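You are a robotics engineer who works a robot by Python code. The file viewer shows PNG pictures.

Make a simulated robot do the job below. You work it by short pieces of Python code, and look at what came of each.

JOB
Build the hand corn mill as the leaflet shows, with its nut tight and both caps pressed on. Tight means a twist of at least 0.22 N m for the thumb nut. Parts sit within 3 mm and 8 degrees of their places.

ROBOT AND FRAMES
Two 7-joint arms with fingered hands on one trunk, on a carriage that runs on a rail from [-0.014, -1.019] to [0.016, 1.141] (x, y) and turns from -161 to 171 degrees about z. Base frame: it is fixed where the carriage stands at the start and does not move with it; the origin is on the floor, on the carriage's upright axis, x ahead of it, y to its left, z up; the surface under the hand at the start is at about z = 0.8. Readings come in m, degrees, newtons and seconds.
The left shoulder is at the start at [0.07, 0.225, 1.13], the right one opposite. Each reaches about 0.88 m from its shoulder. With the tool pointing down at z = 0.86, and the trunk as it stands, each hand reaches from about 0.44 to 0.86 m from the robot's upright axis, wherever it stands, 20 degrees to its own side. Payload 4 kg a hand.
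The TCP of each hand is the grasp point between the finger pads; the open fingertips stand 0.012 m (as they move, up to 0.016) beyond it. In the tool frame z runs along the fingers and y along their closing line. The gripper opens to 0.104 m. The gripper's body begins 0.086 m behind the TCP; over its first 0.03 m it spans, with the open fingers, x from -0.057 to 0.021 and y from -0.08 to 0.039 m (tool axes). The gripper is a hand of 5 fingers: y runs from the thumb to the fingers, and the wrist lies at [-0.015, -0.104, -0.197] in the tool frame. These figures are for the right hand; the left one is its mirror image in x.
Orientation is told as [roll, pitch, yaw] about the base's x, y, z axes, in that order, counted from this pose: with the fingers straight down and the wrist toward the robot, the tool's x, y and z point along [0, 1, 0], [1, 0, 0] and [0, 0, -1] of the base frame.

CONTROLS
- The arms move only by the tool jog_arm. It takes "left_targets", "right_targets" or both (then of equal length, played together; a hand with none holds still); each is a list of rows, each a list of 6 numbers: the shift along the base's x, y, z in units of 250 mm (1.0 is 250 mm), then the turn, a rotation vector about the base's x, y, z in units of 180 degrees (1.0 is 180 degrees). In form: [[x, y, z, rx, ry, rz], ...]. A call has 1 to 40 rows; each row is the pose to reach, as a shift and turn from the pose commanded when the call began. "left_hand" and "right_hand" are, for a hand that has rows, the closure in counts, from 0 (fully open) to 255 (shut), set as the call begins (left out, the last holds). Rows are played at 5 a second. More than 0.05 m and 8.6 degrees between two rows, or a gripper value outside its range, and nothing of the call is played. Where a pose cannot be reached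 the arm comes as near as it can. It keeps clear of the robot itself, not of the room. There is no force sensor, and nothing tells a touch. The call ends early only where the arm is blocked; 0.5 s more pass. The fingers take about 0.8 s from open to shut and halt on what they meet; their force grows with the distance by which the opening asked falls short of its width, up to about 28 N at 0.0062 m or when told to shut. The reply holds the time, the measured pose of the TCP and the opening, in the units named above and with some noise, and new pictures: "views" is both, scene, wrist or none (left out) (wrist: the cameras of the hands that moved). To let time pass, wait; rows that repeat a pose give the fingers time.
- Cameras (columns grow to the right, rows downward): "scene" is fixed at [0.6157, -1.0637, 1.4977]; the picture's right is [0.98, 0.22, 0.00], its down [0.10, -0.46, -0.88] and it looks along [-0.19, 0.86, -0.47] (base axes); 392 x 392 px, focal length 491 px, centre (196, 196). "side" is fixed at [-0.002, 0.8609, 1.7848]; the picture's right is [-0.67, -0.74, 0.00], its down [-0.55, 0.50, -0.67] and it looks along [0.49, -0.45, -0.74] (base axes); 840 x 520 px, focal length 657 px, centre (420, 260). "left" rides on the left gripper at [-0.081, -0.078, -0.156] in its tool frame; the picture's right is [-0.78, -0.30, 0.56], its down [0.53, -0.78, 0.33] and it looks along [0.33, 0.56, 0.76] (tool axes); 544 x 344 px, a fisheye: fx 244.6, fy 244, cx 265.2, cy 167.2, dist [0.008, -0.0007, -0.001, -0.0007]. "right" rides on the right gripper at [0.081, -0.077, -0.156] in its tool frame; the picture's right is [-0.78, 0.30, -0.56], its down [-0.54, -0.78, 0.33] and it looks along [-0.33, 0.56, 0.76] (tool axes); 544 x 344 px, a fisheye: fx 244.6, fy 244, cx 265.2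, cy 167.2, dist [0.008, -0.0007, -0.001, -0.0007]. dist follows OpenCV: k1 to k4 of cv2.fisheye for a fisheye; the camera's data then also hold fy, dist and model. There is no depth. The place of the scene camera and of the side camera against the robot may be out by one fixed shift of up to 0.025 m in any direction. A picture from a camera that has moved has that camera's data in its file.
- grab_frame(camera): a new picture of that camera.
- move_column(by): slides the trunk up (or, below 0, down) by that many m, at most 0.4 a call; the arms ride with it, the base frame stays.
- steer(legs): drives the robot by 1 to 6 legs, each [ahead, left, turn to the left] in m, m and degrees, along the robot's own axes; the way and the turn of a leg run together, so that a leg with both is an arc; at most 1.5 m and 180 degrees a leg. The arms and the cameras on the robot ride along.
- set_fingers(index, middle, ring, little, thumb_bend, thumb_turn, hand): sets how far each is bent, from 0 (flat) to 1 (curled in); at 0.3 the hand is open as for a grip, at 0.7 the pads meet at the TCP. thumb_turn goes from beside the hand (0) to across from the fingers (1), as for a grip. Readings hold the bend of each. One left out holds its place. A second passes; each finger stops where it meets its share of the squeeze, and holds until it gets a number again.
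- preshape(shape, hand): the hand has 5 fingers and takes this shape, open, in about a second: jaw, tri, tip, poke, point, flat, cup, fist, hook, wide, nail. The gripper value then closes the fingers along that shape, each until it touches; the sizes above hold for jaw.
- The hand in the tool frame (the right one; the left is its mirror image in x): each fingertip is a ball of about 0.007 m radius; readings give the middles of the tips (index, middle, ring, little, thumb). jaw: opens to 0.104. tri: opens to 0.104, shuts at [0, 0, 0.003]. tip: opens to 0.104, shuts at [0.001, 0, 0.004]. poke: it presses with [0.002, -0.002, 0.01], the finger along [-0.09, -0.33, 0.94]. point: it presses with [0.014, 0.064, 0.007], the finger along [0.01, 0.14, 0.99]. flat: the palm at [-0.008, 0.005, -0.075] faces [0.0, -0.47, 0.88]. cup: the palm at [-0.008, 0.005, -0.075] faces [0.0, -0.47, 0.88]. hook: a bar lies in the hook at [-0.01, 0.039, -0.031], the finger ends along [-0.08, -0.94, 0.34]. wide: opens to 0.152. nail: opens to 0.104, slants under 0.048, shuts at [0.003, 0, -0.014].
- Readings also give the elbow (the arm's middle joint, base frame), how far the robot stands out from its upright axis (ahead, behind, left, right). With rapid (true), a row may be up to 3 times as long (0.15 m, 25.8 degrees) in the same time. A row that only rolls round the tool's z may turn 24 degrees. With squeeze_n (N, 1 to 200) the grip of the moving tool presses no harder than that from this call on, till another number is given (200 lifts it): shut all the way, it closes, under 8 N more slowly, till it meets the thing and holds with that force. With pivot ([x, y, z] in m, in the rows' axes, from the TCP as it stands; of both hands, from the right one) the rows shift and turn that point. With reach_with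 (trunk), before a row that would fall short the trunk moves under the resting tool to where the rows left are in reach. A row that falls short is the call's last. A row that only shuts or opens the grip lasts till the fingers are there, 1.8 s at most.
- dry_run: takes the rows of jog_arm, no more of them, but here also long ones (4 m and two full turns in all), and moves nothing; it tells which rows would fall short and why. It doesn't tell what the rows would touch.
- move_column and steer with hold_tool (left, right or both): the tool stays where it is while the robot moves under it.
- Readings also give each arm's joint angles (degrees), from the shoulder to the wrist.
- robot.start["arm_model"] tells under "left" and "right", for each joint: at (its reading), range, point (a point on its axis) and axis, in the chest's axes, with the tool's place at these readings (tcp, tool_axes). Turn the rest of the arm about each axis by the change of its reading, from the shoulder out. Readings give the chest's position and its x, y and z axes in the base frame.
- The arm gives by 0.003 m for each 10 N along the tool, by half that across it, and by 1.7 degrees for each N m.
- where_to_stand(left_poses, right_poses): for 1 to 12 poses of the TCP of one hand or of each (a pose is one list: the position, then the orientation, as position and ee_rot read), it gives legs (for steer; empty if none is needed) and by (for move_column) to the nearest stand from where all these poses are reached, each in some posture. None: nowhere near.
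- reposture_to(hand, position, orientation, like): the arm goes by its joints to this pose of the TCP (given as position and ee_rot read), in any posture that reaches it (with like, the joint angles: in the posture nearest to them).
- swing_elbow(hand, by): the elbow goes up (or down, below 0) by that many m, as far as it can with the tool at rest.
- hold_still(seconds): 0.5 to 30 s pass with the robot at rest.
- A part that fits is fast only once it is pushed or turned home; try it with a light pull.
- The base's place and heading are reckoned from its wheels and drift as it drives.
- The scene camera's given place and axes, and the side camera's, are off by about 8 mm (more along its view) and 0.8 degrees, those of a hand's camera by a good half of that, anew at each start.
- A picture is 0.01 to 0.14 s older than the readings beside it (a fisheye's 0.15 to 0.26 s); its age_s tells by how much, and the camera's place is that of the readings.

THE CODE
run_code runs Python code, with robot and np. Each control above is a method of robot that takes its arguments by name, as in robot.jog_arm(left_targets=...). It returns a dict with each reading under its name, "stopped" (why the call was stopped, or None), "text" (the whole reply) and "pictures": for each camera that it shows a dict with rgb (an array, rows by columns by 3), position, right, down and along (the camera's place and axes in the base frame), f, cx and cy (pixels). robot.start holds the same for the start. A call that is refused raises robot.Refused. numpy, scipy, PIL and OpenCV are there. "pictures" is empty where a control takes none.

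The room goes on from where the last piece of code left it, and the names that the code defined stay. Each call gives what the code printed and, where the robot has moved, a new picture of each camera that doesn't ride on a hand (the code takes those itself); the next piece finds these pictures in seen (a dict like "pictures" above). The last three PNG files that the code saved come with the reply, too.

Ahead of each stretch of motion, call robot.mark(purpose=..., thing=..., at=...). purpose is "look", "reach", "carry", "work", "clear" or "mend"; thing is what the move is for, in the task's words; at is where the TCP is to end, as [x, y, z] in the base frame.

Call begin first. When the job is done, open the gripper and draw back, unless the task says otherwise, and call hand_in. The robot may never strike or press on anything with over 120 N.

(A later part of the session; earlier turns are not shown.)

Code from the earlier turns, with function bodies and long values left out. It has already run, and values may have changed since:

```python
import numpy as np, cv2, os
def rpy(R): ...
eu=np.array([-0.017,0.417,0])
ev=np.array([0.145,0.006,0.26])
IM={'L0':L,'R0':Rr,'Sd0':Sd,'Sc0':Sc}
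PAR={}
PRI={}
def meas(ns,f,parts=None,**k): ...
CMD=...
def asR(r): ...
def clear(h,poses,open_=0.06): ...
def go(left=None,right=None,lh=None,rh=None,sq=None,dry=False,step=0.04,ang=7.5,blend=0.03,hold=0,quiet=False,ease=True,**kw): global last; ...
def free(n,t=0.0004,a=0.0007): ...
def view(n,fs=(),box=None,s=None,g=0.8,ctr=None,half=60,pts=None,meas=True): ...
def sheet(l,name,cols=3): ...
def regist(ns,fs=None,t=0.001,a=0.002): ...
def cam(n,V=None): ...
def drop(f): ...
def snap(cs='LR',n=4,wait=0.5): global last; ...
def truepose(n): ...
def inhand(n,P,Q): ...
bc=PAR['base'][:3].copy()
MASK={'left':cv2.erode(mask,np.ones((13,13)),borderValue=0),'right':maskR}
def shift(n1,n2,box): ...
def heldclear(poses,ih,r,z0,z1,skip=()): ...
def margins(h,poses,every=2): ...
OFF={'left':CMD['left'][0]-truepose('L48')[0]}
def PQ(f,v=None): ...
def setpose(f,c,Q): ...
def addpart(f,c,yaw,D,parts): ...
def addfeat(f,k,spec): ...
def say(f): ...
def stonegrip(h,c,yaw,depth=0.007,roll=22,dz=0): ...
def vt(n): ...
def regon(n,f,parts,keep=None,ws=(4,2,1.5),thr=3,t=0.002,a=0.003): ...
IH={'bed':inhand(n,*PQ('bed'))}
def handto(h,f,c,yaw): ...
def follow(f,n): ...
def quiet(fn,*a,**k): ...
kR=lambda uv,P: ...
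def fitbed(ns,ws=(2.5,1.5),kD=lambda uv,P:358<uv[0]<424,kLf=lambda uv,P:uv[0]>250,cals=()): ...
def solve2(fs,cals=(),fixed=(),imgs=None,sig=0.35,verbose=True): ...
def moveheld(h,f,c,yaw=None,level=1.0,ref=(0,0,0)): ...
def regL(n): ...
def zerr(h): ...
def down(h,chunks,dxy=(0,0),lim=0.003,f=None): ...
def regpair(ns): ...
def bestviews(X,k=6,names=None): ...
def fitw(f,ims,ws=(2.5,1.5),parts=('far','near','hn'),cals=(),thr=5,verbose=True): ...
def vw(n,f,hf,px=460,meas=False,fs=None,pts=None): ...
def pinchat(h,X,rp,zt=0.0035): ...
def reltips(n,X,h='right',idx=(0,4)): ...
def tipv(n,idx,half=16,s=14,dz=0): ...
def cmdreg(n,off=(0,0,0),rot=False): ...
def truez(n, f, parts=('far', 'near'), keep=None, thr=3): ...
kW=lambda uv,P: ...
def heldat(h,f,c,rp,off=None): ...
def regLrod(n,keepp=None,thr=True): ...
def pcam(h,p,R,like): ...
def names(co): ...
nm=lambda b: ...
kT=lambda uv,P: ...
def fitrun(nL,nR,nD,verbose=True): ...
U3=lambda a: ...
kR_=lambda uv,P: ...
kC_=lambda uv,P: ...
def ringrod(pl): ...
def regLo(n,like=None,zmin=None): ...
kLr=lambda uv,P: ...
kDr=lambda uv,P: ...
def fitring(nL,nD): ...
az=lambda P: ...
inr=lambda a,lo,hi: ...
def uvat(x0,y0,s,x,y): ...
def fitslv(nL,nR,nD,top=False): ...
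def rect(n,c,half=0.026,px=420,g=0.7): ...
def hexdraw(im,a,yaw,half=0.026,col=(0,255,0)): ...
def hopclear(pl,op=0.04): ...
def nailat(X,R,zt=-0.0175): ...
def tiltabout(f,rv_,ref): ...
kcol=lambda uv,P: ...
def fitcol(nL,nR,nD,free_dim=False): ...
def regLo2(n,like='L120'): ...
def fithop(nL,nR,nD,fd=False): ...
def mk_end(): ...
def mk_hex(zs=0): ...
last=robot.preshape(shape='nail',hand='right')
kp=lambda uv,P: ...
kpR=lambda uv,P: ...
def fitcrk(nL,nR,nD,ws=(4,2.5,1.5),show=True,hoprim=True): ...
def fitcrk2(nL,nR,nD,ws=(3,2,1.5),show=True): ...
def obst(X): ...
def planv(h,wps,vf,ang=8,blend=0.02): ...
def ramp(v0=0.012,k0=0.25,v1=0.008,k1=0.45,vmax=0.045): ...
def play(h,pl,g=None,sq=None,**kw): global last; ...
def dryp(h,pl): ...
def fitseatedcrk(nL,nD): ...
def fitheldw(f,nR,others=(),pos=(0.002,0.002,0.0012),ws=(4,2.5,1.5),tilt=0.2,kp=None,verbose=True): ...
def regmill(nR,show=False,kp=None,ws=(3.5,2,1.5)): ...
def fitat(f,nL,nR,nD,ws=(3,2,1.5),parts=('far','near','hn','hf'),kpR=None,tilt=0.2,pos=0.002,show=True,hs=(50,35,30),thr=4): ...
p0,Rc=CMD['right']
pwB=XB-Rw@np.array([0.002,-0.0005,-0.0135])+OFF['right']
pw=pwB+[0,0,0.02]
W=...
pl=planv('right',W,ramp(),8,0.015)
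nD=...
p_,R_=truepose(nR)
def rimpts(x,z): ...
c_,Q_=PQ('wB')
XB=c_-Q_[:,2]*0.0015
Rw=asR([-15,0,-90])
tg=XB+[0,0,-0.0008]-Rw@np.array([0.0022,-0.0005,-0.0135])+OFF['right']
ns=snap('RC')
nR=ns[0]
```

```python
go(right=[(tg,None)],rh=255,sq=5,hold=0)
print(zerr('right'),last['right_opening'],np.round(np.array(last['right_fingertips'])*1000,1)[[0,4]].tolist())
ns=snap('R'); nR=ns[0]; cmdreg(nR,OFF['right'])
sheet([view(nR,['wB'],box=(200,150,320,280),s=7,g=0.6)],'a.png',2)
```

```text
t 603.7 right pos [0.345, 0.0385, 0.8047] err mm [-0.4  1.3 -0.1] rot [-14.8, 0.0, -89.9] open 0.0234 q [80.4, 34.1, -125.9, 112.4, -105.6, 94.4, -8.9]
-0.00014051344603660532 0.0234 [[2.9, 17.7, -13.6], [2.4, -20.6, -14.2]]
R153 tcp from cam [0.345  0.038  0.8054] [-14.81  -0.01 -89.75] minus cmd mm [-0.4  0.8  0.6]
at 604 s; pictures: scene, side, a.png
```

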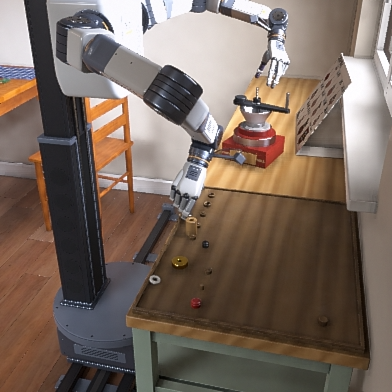

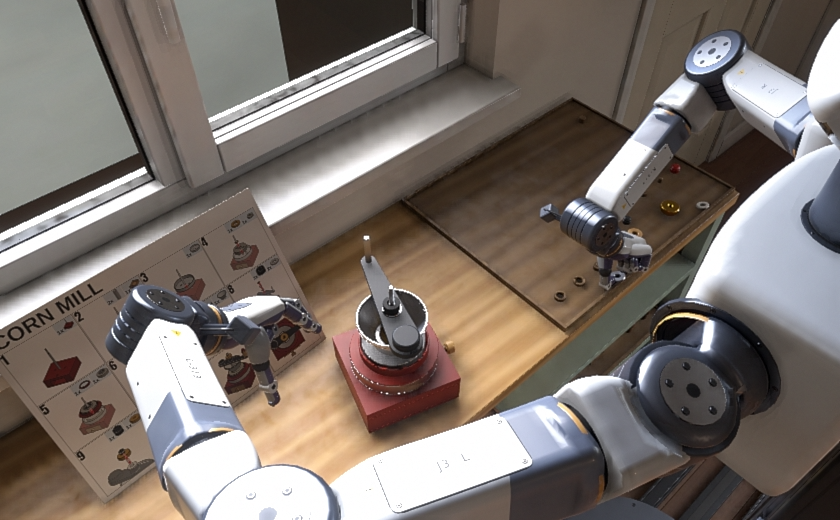

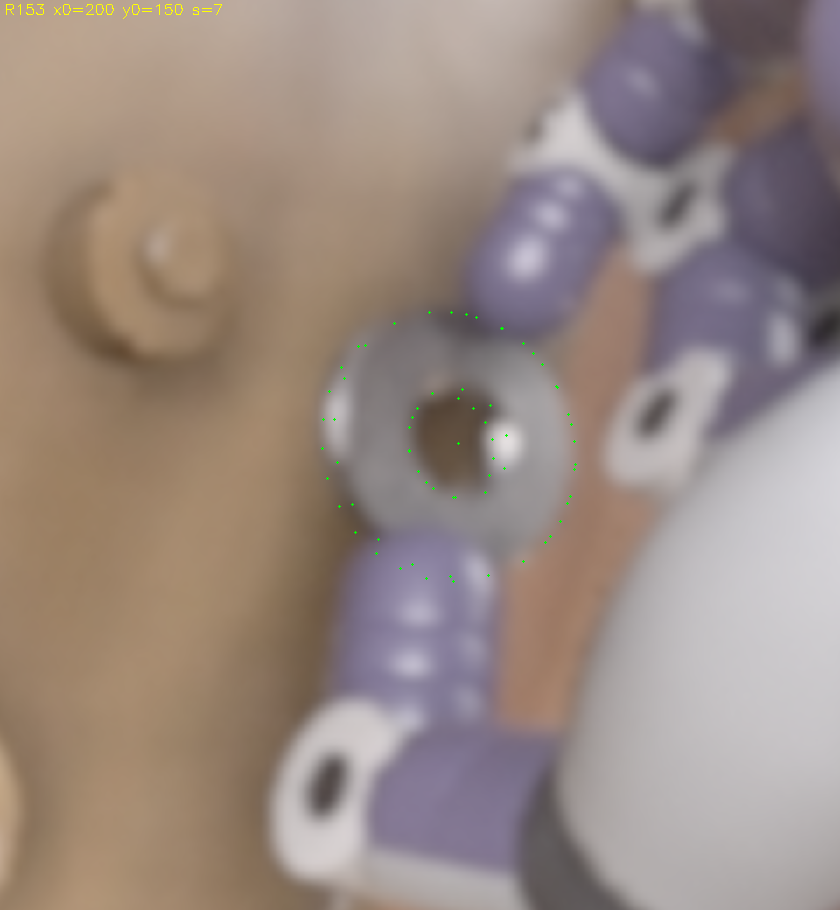

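```python
robot.mark(purpose='carry',thing='steel washer',at=[0.474,0.488,0.997])
ref_n=nR
go(right=[(tg+[0.002,0,0.008],None),(tg+[0.012,0,0.026],None)],step=0.008,blend=0.004)
print(last['right_opening'],np.round(np.array(last['right_fingertips'])*1000,1)[[0,4]].tolist())
ns=snap('R'); nR=ns[0]; cmdreg(nR,OFF['right']); s_=shift(ref_n,nR,(246,196,282,230)); print('in hand',s_)
IH['wB']=inhand(ref_n,*PQ('wB')); follow('wB',nR)
sheet([view(nR,['wB'],box=(200,150,320,280),s=7,g=0.6)],'a.png',2)
```

```text
t 605.9 right pos [0.3574, 0.0392, 0.8326] err mm [0.  2.  1.8] rot [-14.8, 0.2, -89.8] open 0.0228 q [83.5, 35.0, -124.3, 113.6, -103.0, 96.6, -10.4]
0.0228 [[3.0, 17.9, -13.6], [2.4, -20.0, -13.9]]
R154 tcp from cam [0.3572 0.0395 0.8305] [-14.81  -0.05 -89.79] minus cmd mm [-0.2  2.3 -0.3]
in hand (array([-8.22,  4.42]), 0.384)
at 607 s; pictures: scene, side, a.png
```

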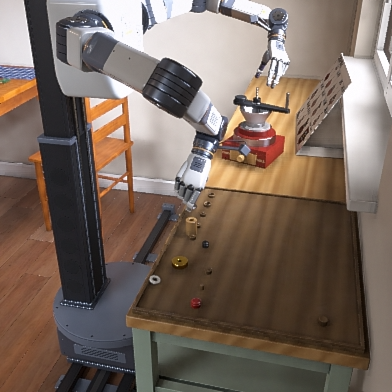

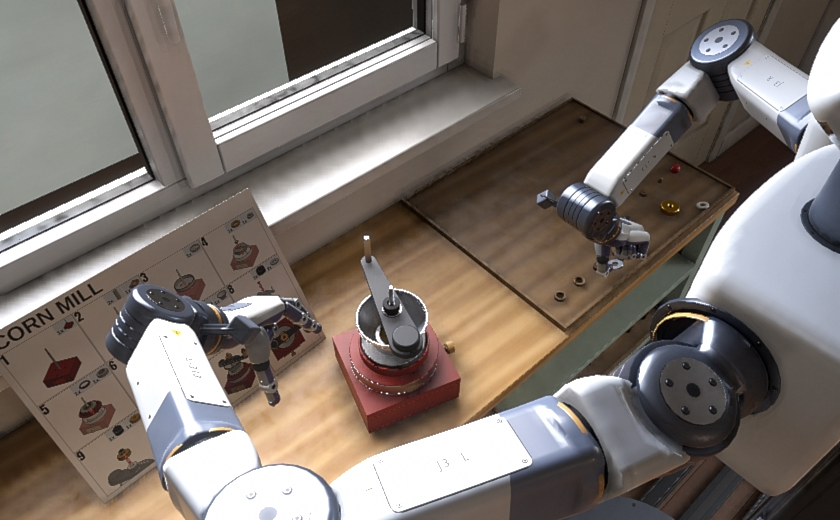

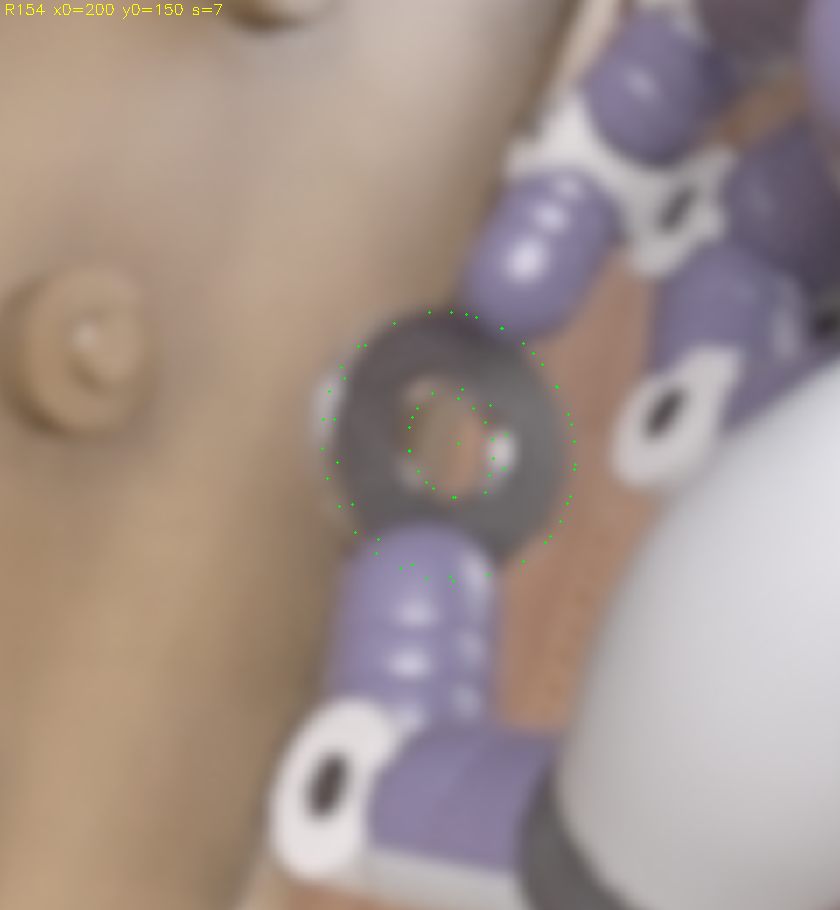

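```python
IH['wB']=(np.array([0.003,-0.0008,-0.0145]),IH['wB'][1])
OFF['right']=np.array([0.0012,-0.0012,-0.0005])
pT,RT_=heldat('right','wB',np.r_[bc[:2],1.063],[6,0,40])
p0,Rc=CMD['right']
W=[(p0+[0.015,0.01,0.05],[-13,0,-84]),(np.array([0.43,0.19,1.01]),[-3,0,-30]),(pT+[-0.004,-0.07,0.022],[5,0,32]),(pT+[0,0,0.008],RT_),(pT,RT_)]
pl=planv('right',W,ramp(0.018,0.25,0.006,0.3,0.045),8,0.025); print(len(pl),clear('right',pl,0.025))
print(heldclear(pl,IH['wB'],0.0143,-0.003,0))
addfeat('sp','sil',('sil','0,0,-0.002,-h+0.002,r',4))
def regmill(nR,kp=None,ws=(3.5,2,1.5),extra=()):
    free(nR,0.0015,0.003)
    cR=cam(nR)
    def ok(uv,P):
        u,v=int(uv[0]),int(uv[1])
        return MASK['right'][v,u] and np.hypot(uv[0]-262,uv[1]-215)>24 and not(uv[1]>225 and uv[0]>240) and not(uv[0]>262) and (kp is None or kp(uv,P))
    def lx(P): c,Q=PQ('crk'); return ((P-c)@Q)
    cl_=lx(cR['position'])
    import io,contextlib
    for w in ws:
        meas([nR],'hop',['rim'],w=w,thr=4,keep=lambda uv,P: ok(uv,P) and abs(lx(P+(cR['position']-P)*(0.985-P[2])/(cR['position'][2]-P[2]))[1])>0.03)
        meas([nR],'crk',['cwf','e1' if cl_[1]<0 else 'e2'],w=w,thr=3,keep=ok)
        for f_,ps_ in extra: meas([nR],f_,ps_,w=w,thr=3,keep=ok)
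        with contextlib.redirect_stdout(io.StringIO()): regist([nR],['hop','crk']+[e[0] for e in extra],0.0015,0.003)
    print('reg',nR,'cmd-true',np.round((IM[nR]['cmd'][0]-truepose(nR)[0])*1000,1),np.round(rpy(truepose(nR)[1]),2))
if dryp('right',pl+[(pT-[0,0,0.03],RT_),(pT-[0,0,0.052],RT_)]):
    ref_n=nR
    play('right',pl); print(last['right_opening'])
    ns=snap('LRD'); nL,nR,nD=ns; regLo2(nL); cmdreg(nR,OFF['right']); regmill(nR,extra=[('sp',['near'])]); follow('wB',nR); say('wB')
    fitat('wB',nL,nR,nD,parts=('far','near','hn','hf'),tilt=0.2)
```

```text
23 {'table': (0.036, 0, 23), 'rod': (0.011, 19, 14)}
{'rod': (0.014, 22)}
25 rows: every row is in reach
right 
t 613.7 right pos [0.4765, 0.4879, 1.0483] err mm [-0.4  1.4  0.5] rot [6.3, 0.2, 39.8] open 0.0228 q [101.0, -0.2, -101.1, 93.4, -110.4, 53.8, -113.0]
0.0228
L155 tcp from cam [0.477  0.656  1.0202] [-22.2   -0.47 -60.03] minus cmd mm [ 0.6 -1.5  0.2]
R155 tcp from cam [0.477  0.4885 1.0466] [ 6.18  0.2  40.38] minus cmd mm [ 0.1  1.9 -1.2]
left picture moved (array([-0.25, -0.26]), 0.969) (array([-0.02, -0.11]), 0.972)
reg R155 cmd-true [ 1.8 -1.2 -1.9] [ 6.12  0.17 40.5 ]
wB c [0.4737 0.4884 1.0644] from rod mm [-0.5  0. ] axis deg [-1.6 -1.8] yaw 129.8 {'r': np.float64(14.3), 'ri': np.float64(5.9), 'h': np.float64(3.0)}
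wB [ 477.2  488.4 1061.7   65.4   71.6 2265. ] +- [ 0.2  0.2  0.2 13.1 13.3  0. ]
{('R155', 'wB'): (20, 0.17), ('L155', 'wB'): (28, 0.33), ('Sd155', 'wB'): (25, 0.79)}
wB c [0.4772 0.4884 1.0617] from rod mm [3.  0.1] axis deg [ 4.1 -3.7] yaw 129.8 {'r': np.float64(14.3), 'ri': np.float64(5.9), 'h': np.float64(3.0)}
in hand [  0.5   2.  -12. ] axis [0.6 0.5]
at 615 s; pictures: scene, side, a.png
```

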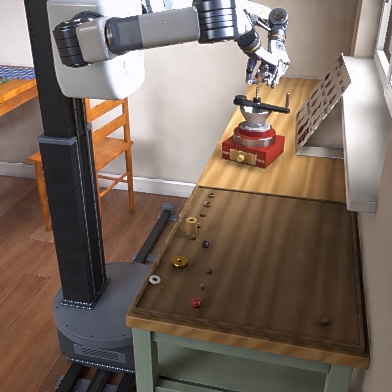

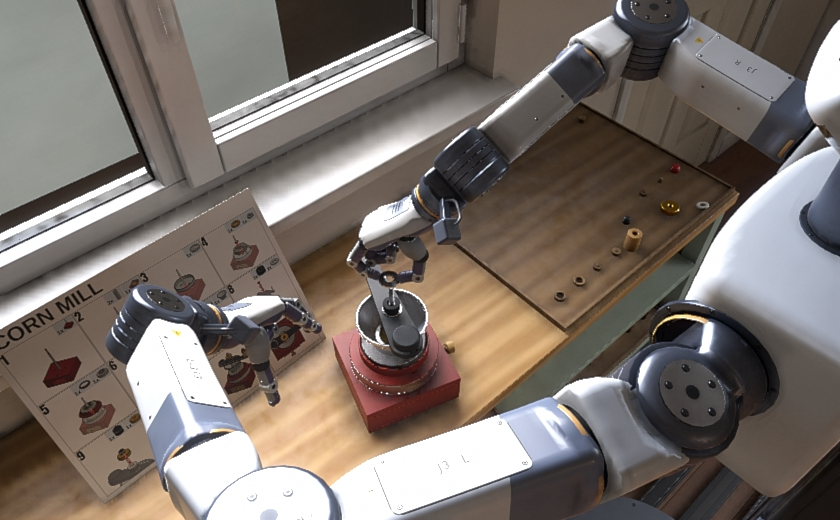

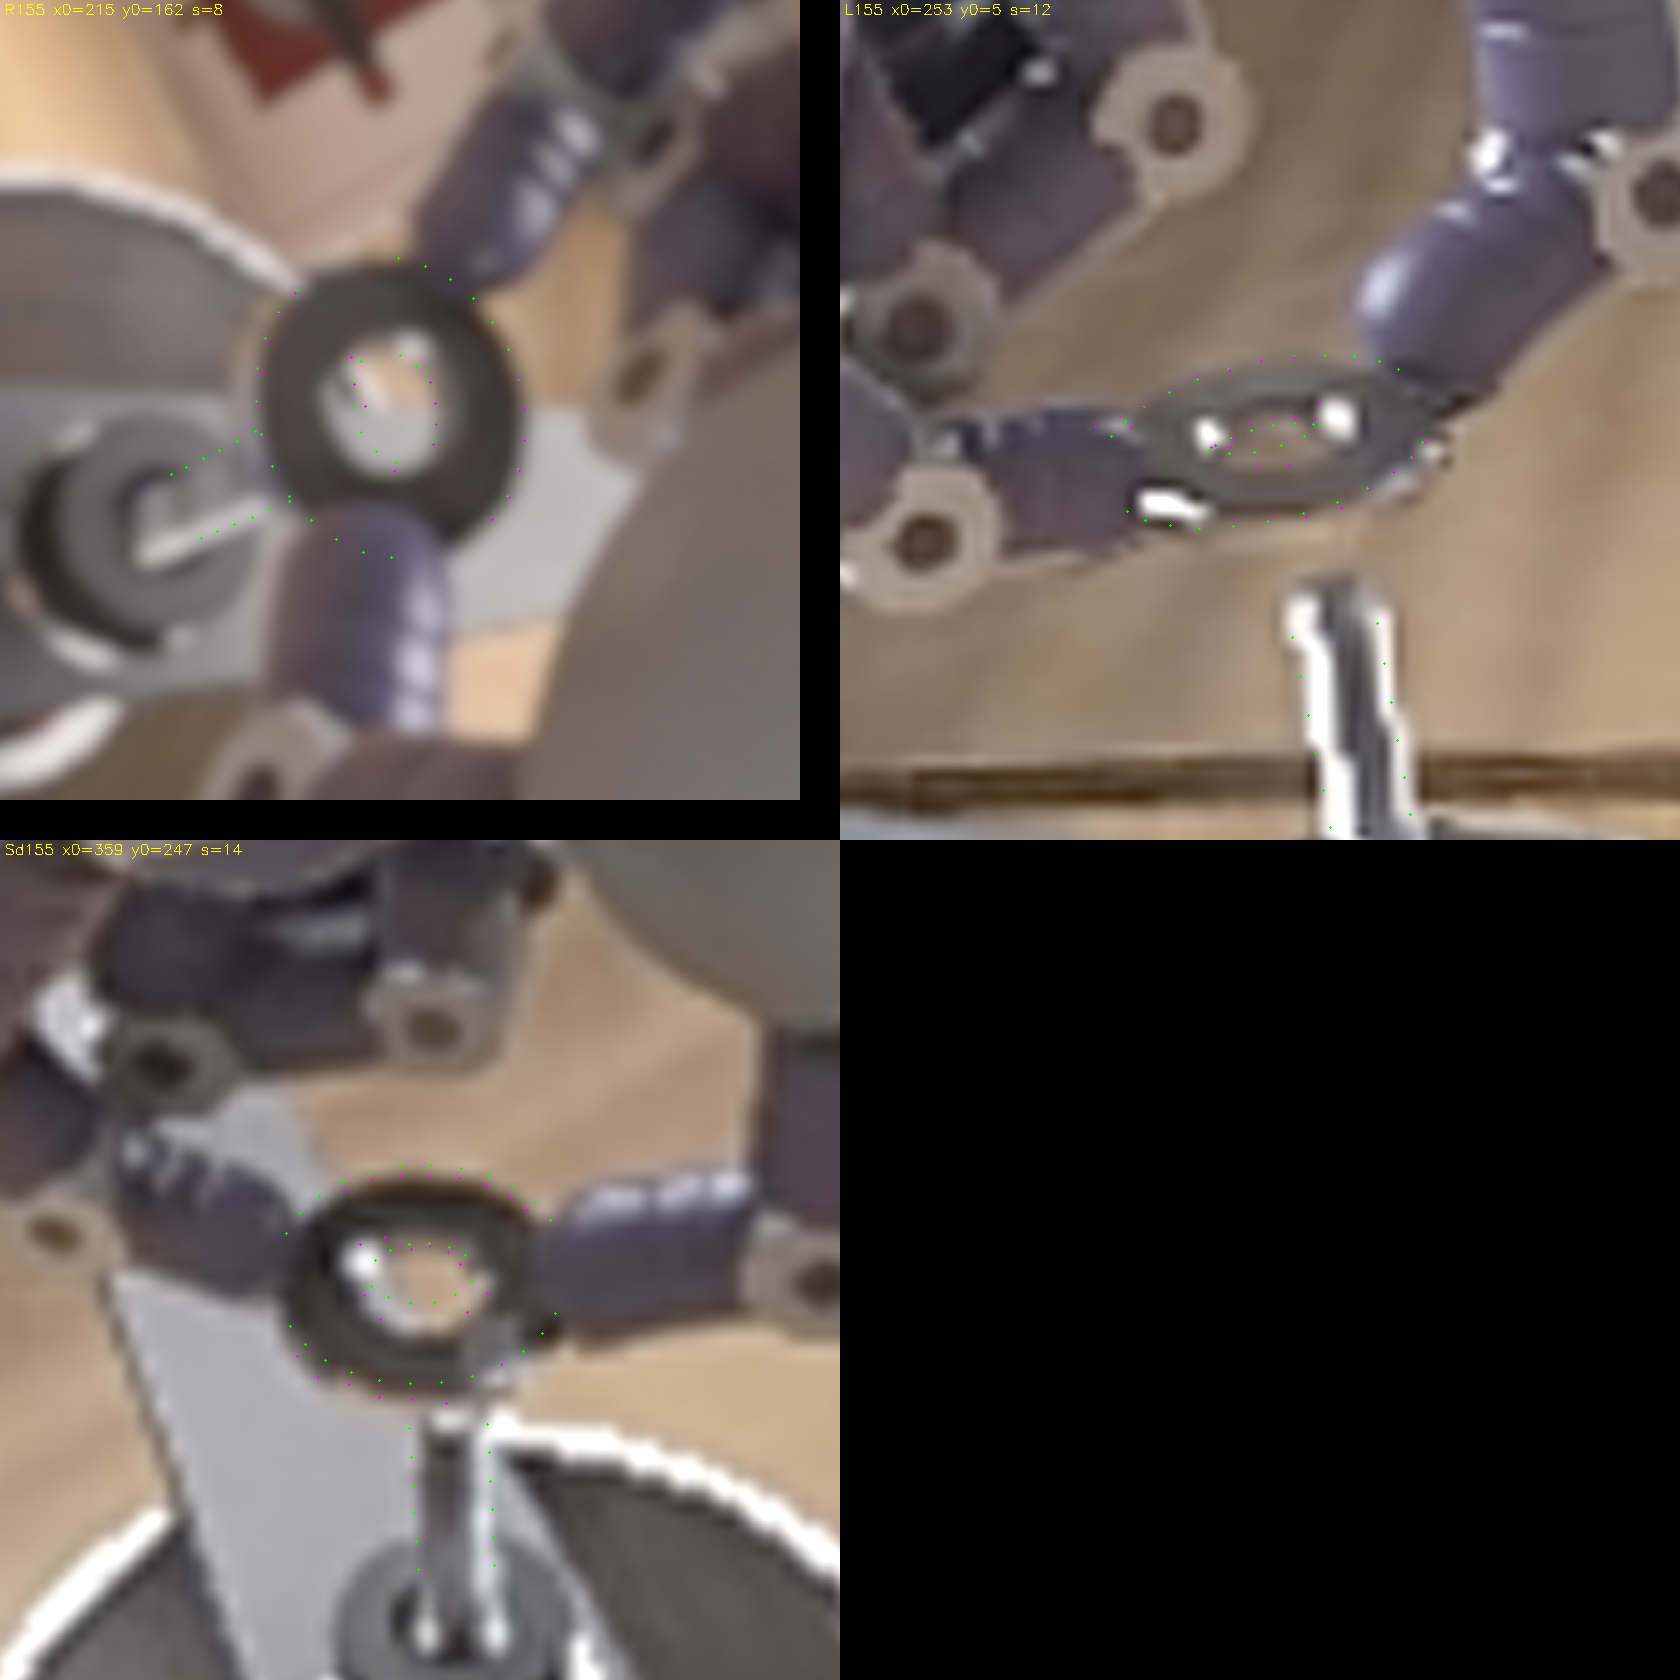

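```python
for f_ in ('wB','ww'): addfeat(f_,'htop',('circ','0,0,0,ri+0.0004',14))
PAR['wB'][0]-=0.0015; PAR['wB'][6]=0.0139
fitat('wB',nL,nR,nD,parts=('top','htop'),tilt=0.15,thr=3)
```

```text
wB [ 476.6  488.7 1060.3  -18.   -62.3 2265. ] +- [ 0.2  0.1  0.2 18.3 22.1  0. ]
{('R155', 'wB'): (18, 0.56), ('L155', 'wB'): (23, 0.35), ('Sd155', 'wB'): (22, 0.43)}
wB c [0.4766 0.4887 1.0603] from rod mm [2.5 0.4] axis deg [-3.6  1. ] yaw 129.8 {'r': np.float64(13.9), 'ri': np.float64(5.9), 'h': np.float64(3.0)}
in hand [  0.9   1.7 -10.6] axis [ 9.2 -2.2]
at 615 s; pictures: a.png
```

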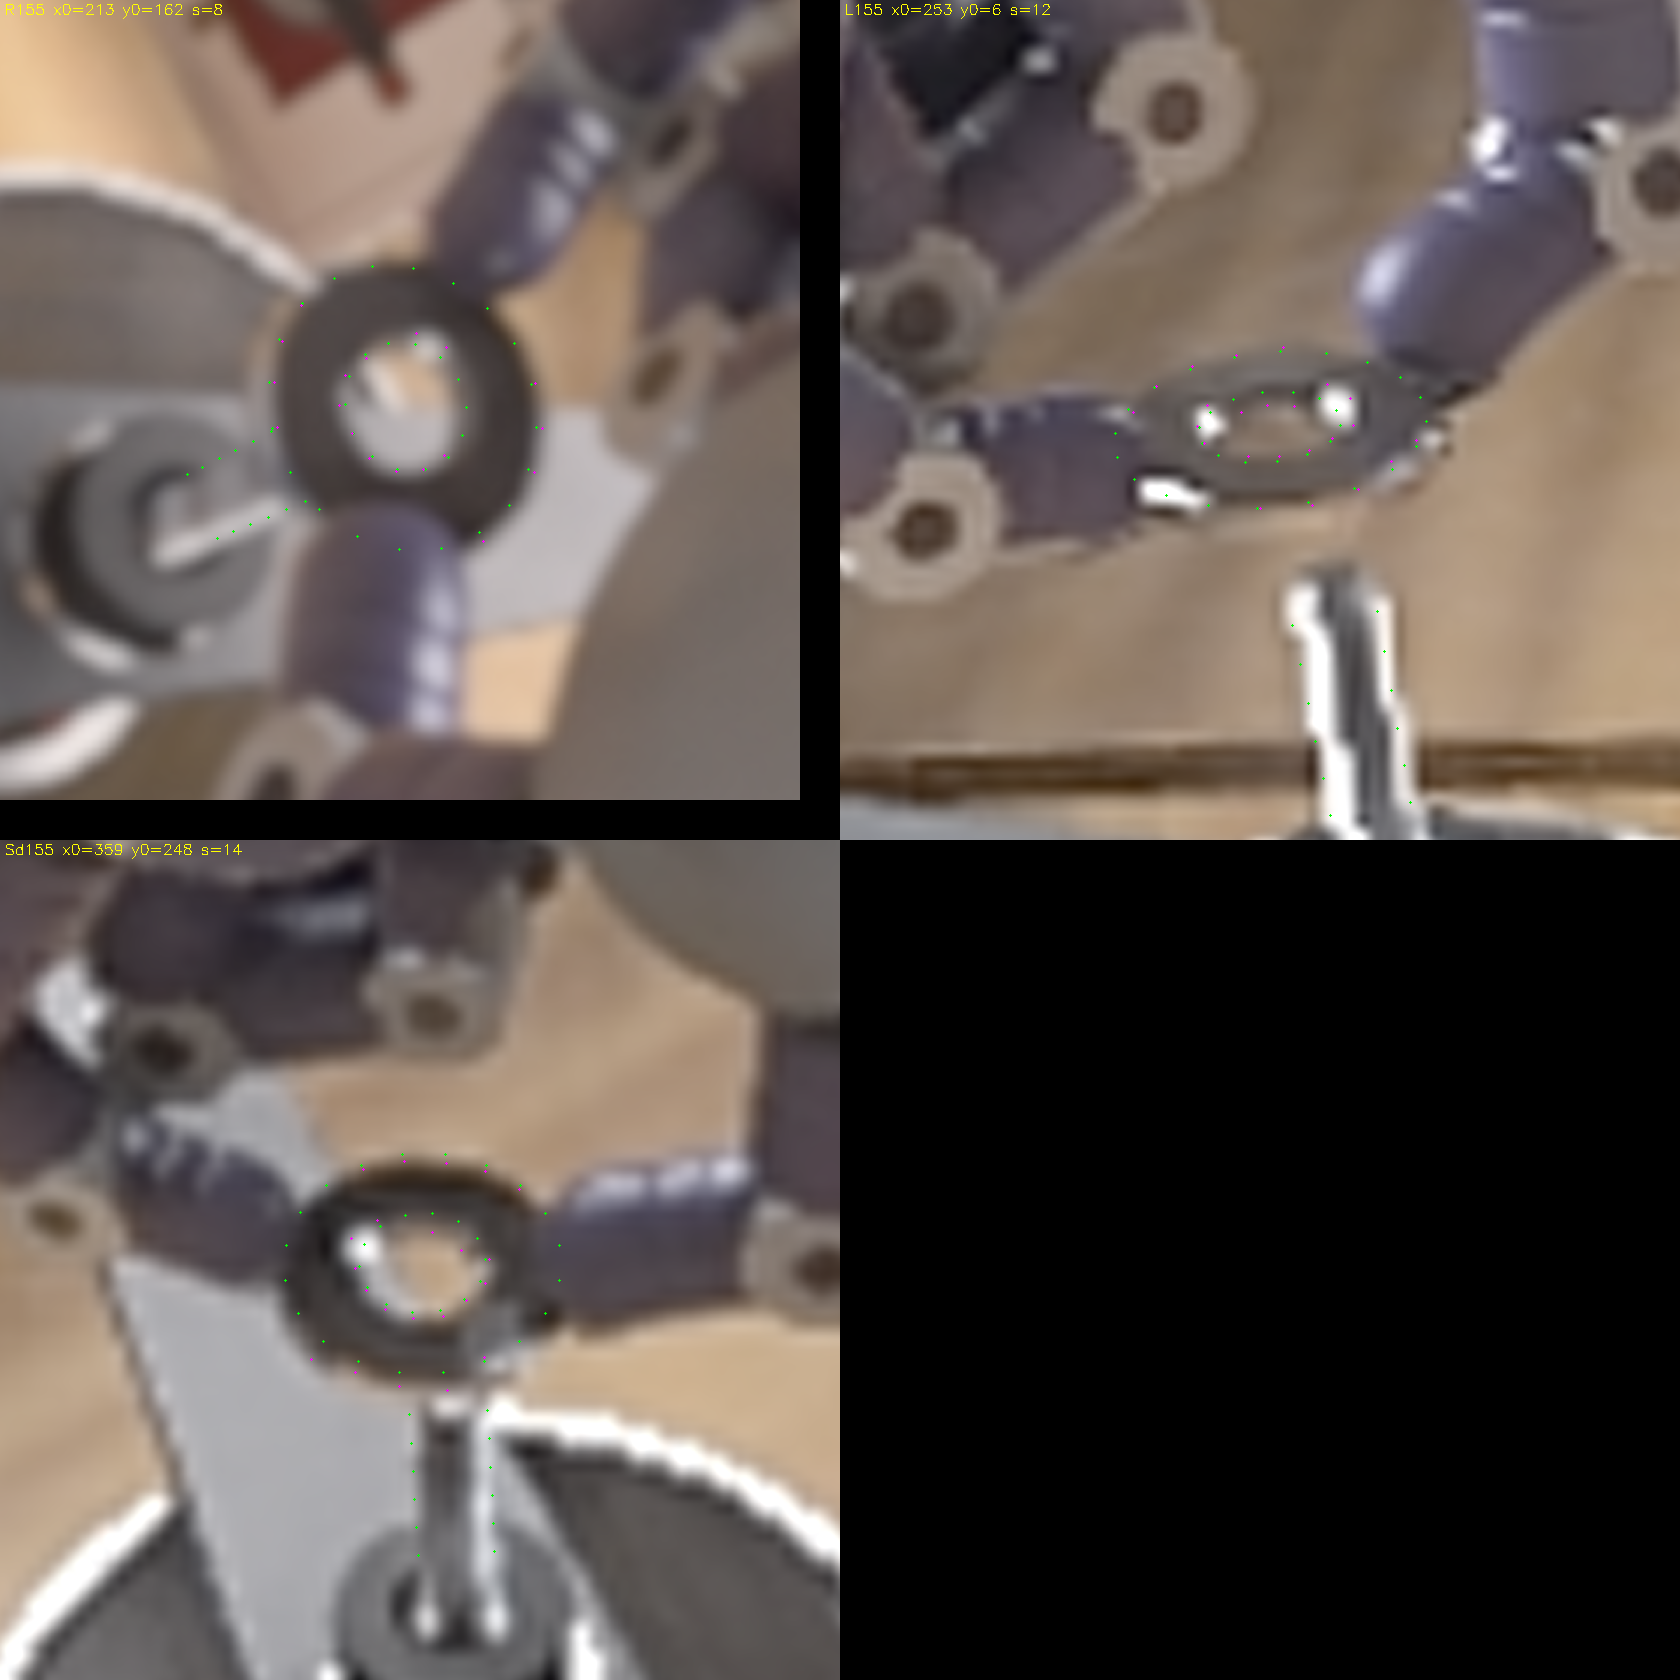

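```python
PAR['wB'][:3]=[bc[0]+0.0026,bc[1]+0.0005,1.0607]; drop('wB')
ok=down('right',[(0.025,0.0045)],dxy=(-0.0026,-0.0005),f='wB',lim=0.004)
print(ok,zerr('right'),last['right_opening'])
ns=snap('LD'); nL,nD=ns; regLo2(nL)
sheet([view(n,['wB','thr'],ctr=PQ('wB')[0],half=h_,s=int(840/2/h_),g=0.7) for n,h_ in zip((nL,nD),(35,30))],'a.png',2)
XN=np.array([0.3885,-0.1935,0.822]); bv_=bestviews(XN,12); print(bv_)
sheet([view(n,[],ctr=XN,half=int(40/d_),s=int(11*d_),g=0.6) for d_,n in bv_],'b.png',4)
```

```text
t 619.0 right pos [0.4745, 0.4874, 1.0232] err mm [0.2 1.4 0.4] rot [6.3, 0.2, 40.2] open 0.0226 q [98.8, -0.3, -103.0, 93.8, -113.7, 52.3, -111.6]
True 0.00043415287264303437 0.0226
L156 tcp from cam [0.4771 0.656  1.0202] [-22.19  -0.47 -60.03] minus cmd mm [ 0.7 -1.5  0.2]
left picture moved (array([-0.23, -0.27]), 0.968) (array([-0.01, -0.08]), 0.975)
[(np.float64(1.27), 'L23'), (np.float64(1.28), 'L22'), (np.float64(1.38), 'R152'), (np.float64(1.38), 'R153'), (np.float64(1.4), 'L21'), (np.float64(1.42), 'R151'), (np.float64(1.43), 'R154'), (np.float64(1.46), 'L24'), (np.float64(1.75), 'R77'), (np.float64(1.75), 'R78'), (np.float64(1.75), 'R79'), (np.float64(1.75), 'R80')]
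at 620 s; pictures: scene, side, a.png, b.png
```

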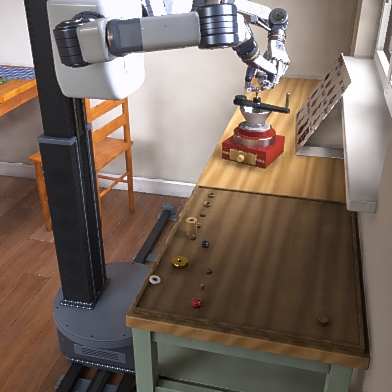

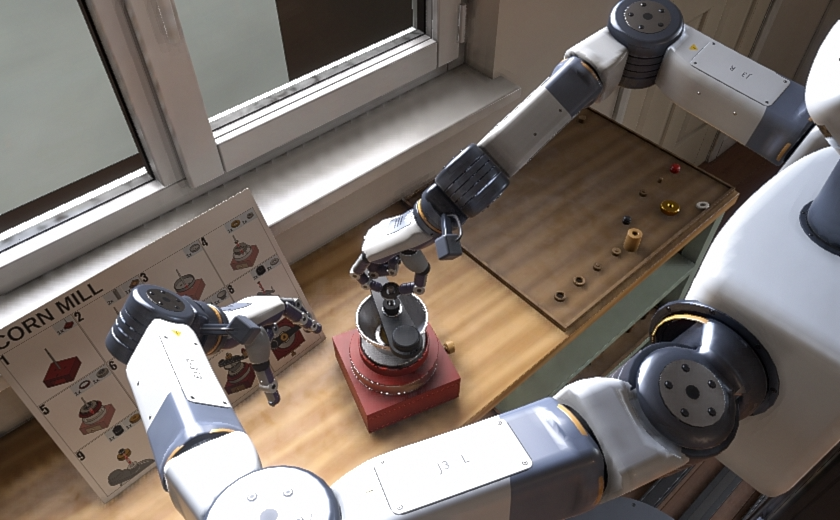

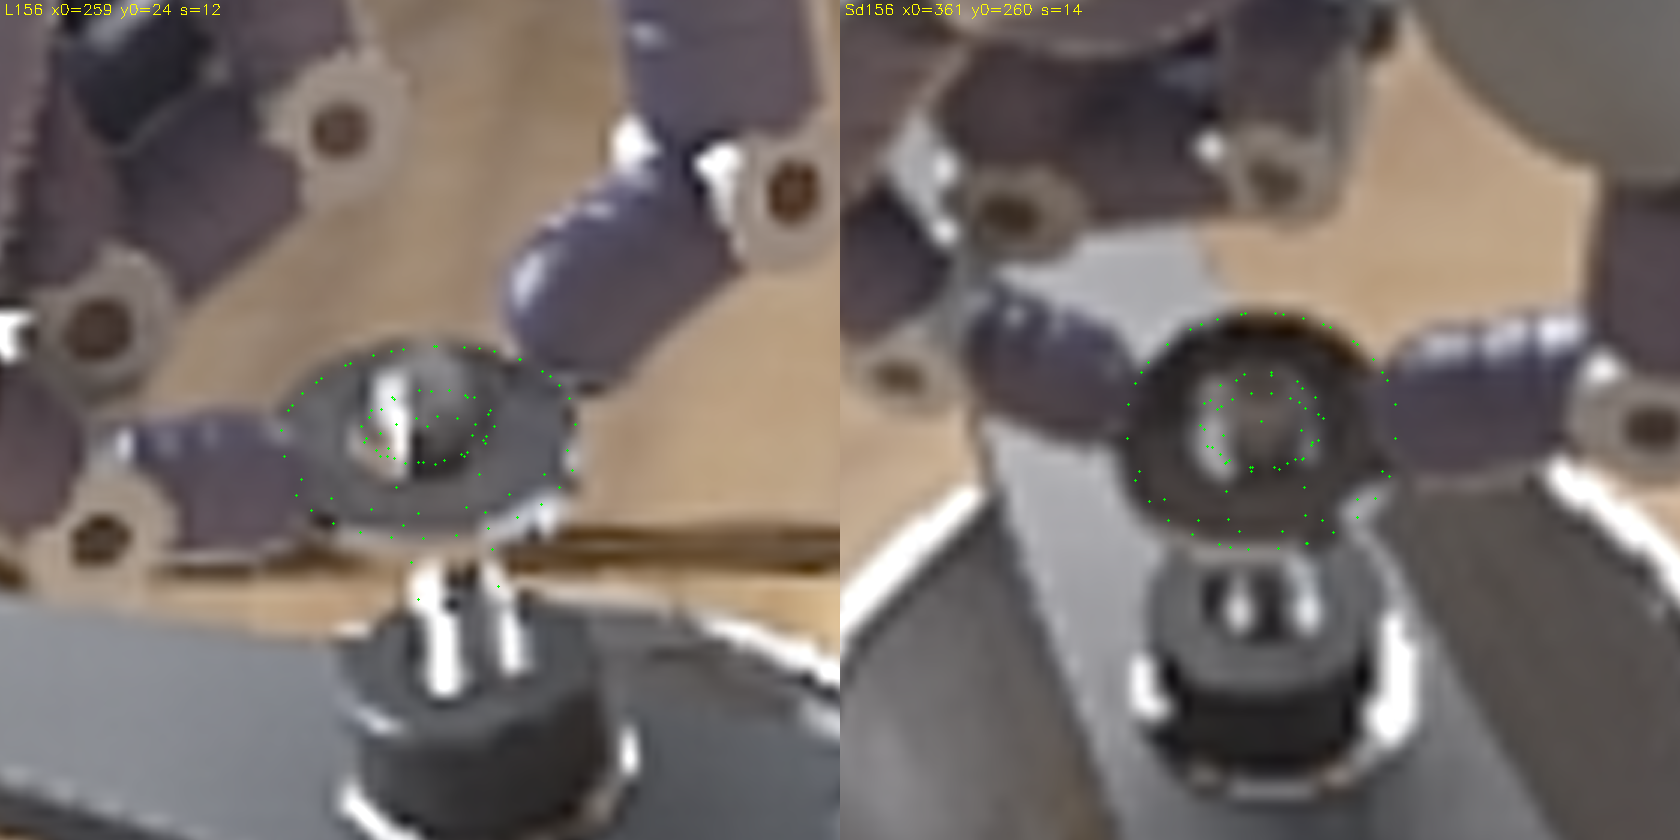

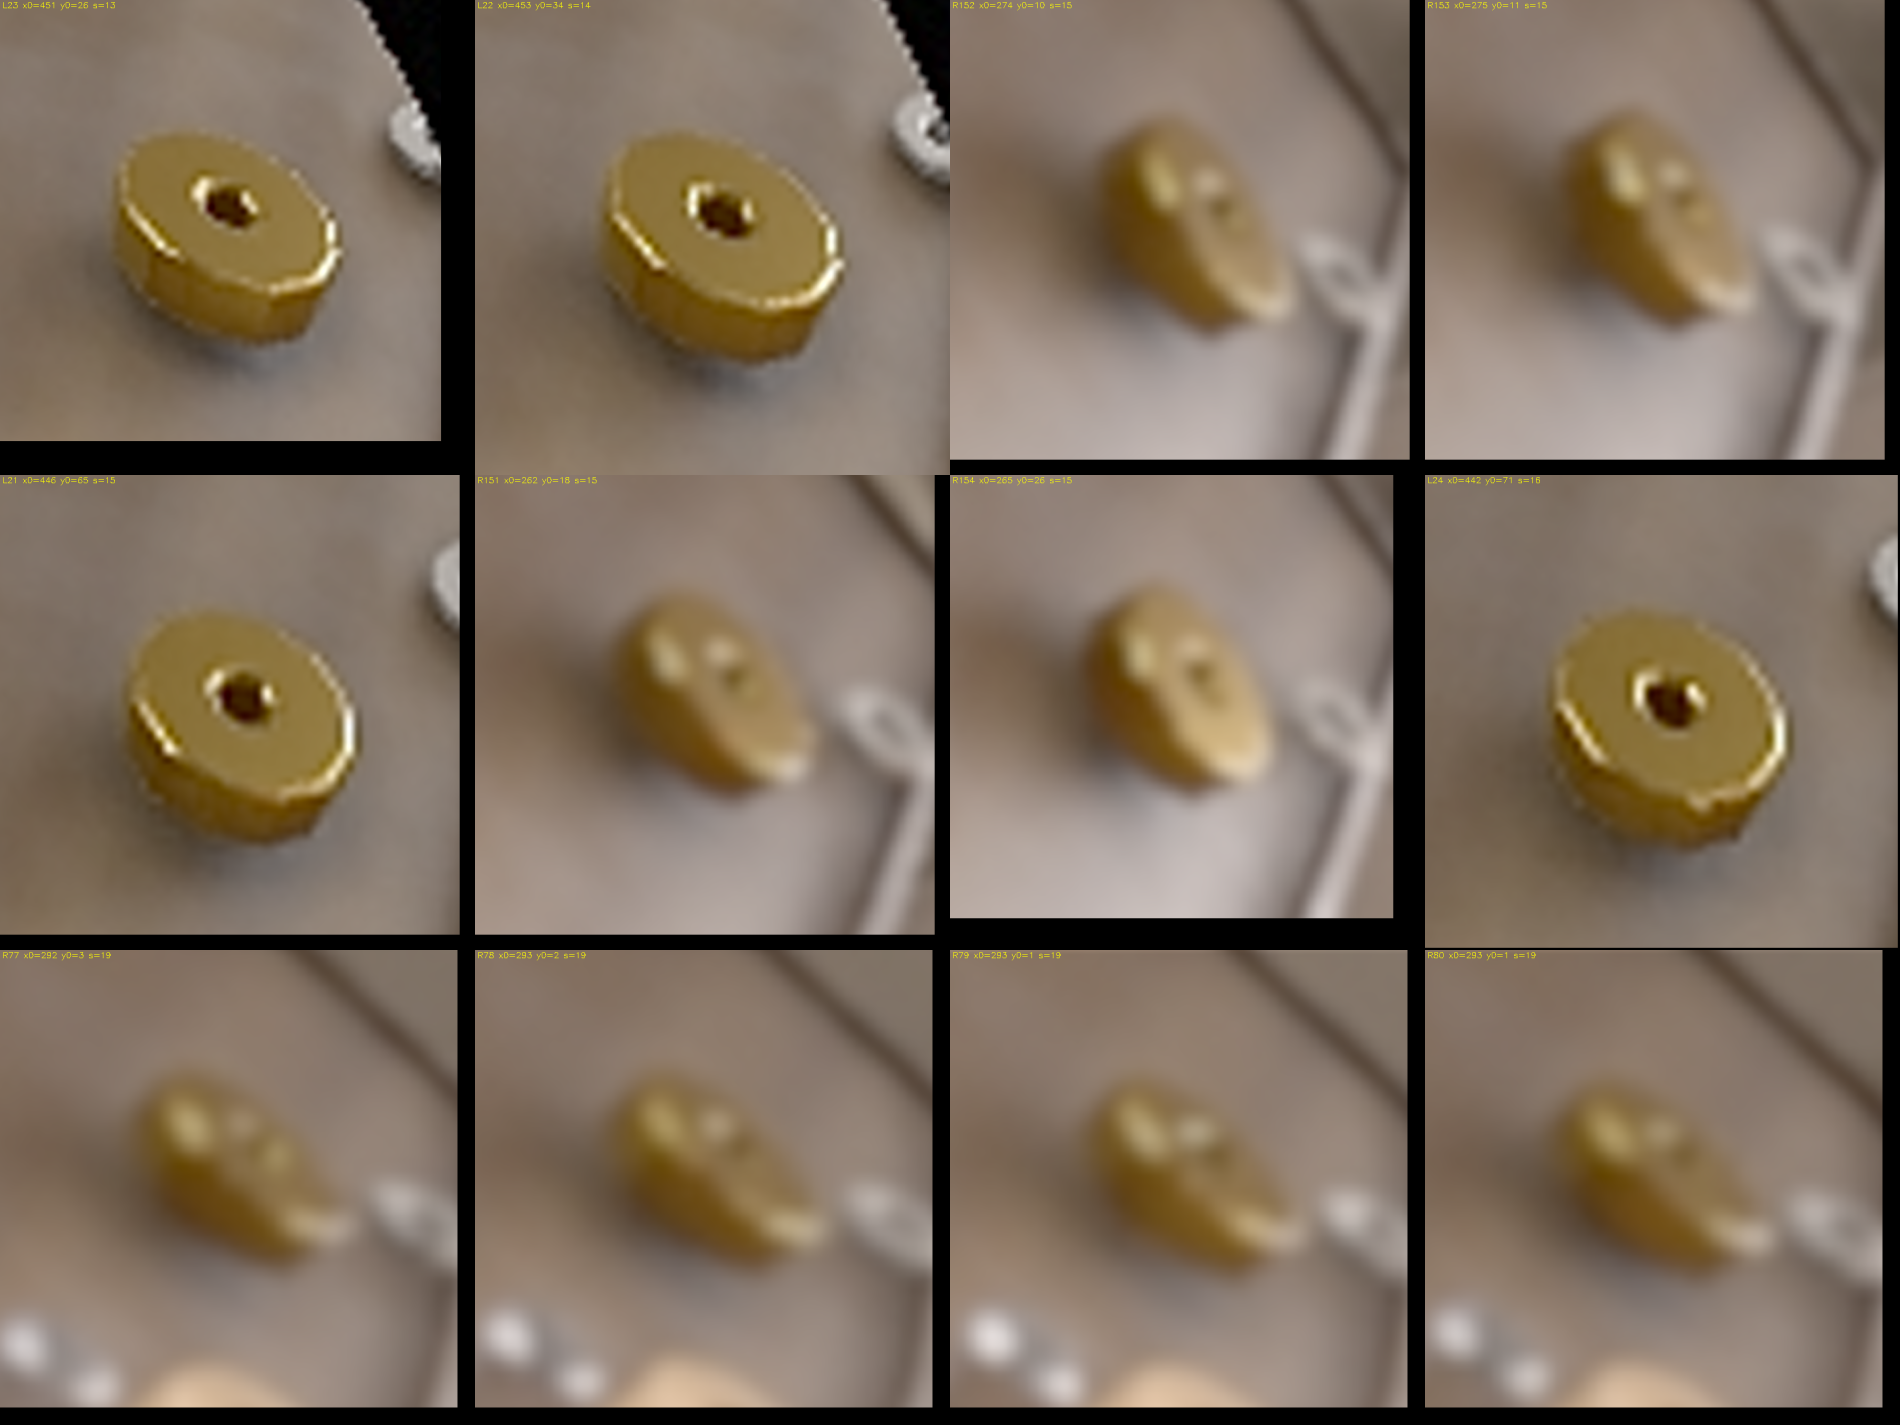

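```python
ok=down('right',[(0.0245,0.006)],dxy=(-0.0004,-0.0003),f='wB',lim=0.004)
print(ok,zerr('right'),last['right_opening'])
ns=snap('LD'); nL,nD=ns; regLo2(nL)
sheet([view(n,['wB','thr'],ctr=PQ('wB')[0],half=h_,s=int(840/2/h_),g=0.7) for n,h_ in zip((nL,nD),(35,30))],'a.png',2)
e_=PAR['p_leafBR']; print(e_,eu,ev,PAR['p_leafTR'])
for a_,b_ in ((0.3,0.05),(0.2,0.05),(0.1,0.05)):
    X_l=e_+eu/np.linalg.norm(eu)*a_+ev/np.linalg.norm(ev)*b_; print(X_l,bestviews(X_l,8))
```

```text
t 623.4 right pos [0.4744, 0.4869, 0.9996] err mm [0.5 1.2 1.3] rot [6.3, 0.2, 40.2] open 0.0227 q [96.5, -0.7, -104.8, 93.5, -117.0, 51.1, -109.9]
True 0.0013341528726429353 0.0227
L157 tcp from cam [0.4769 0.6559 1.0203] [-22.19  -0.47 -60.03] minus cmd mm [ 0.5 -1.6  0.3]
left picture moved (array([-0.27, -0.25]), 0.971) (array([-0.11, -0.08]), 0.968)
[0.6182 0.5285 0.8051] [-0.017  0.417  0.   ] [0.145 0.006 0.26 ] [0.7664 0.5351 1.0657]
[0.6303 0.8293 0.8487] [(np.float64(1.57), 'L12'), (np.float64(1.57), 'L15'), (np.float64(1.57), 'L16'), (np.float64(1.57), 'L17'), (np.float64(1.57), 'L18'), (np.float64(1.58), 'L19'), (np.float64(1.69), 'Sd0'), (np.float64(1.69), 'Sd1')]
[0.6344 0.7294 0.8487] [(np.float64(1.57), 'L60'), (np.float64(1.57), 'L61'), (np.float64(1.57), 'L62'), (np.float64(1.57), 'L63'), (np.float64(1.57), 'L64'), (np.float64(1.57), 'L65'), (np.float64(1.58), 'L54'), (np.float64(1.58), 'L87')]
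[0.6385 0.6295 0.8487] [(np.float64(1.39), 'R16'), (np.float64(1.42), 'R19'), (np.float64(1.43), 'R18'), (np.float64(1.45), 'R17'), (np.float64(1.49), 'R64'), (np.float64(1.49), 'R86'), (np.float64(1.49), 'R87'), (np.float64(1.52), 'R12')]
at 624 s; pictures: scene, side, a.png
```

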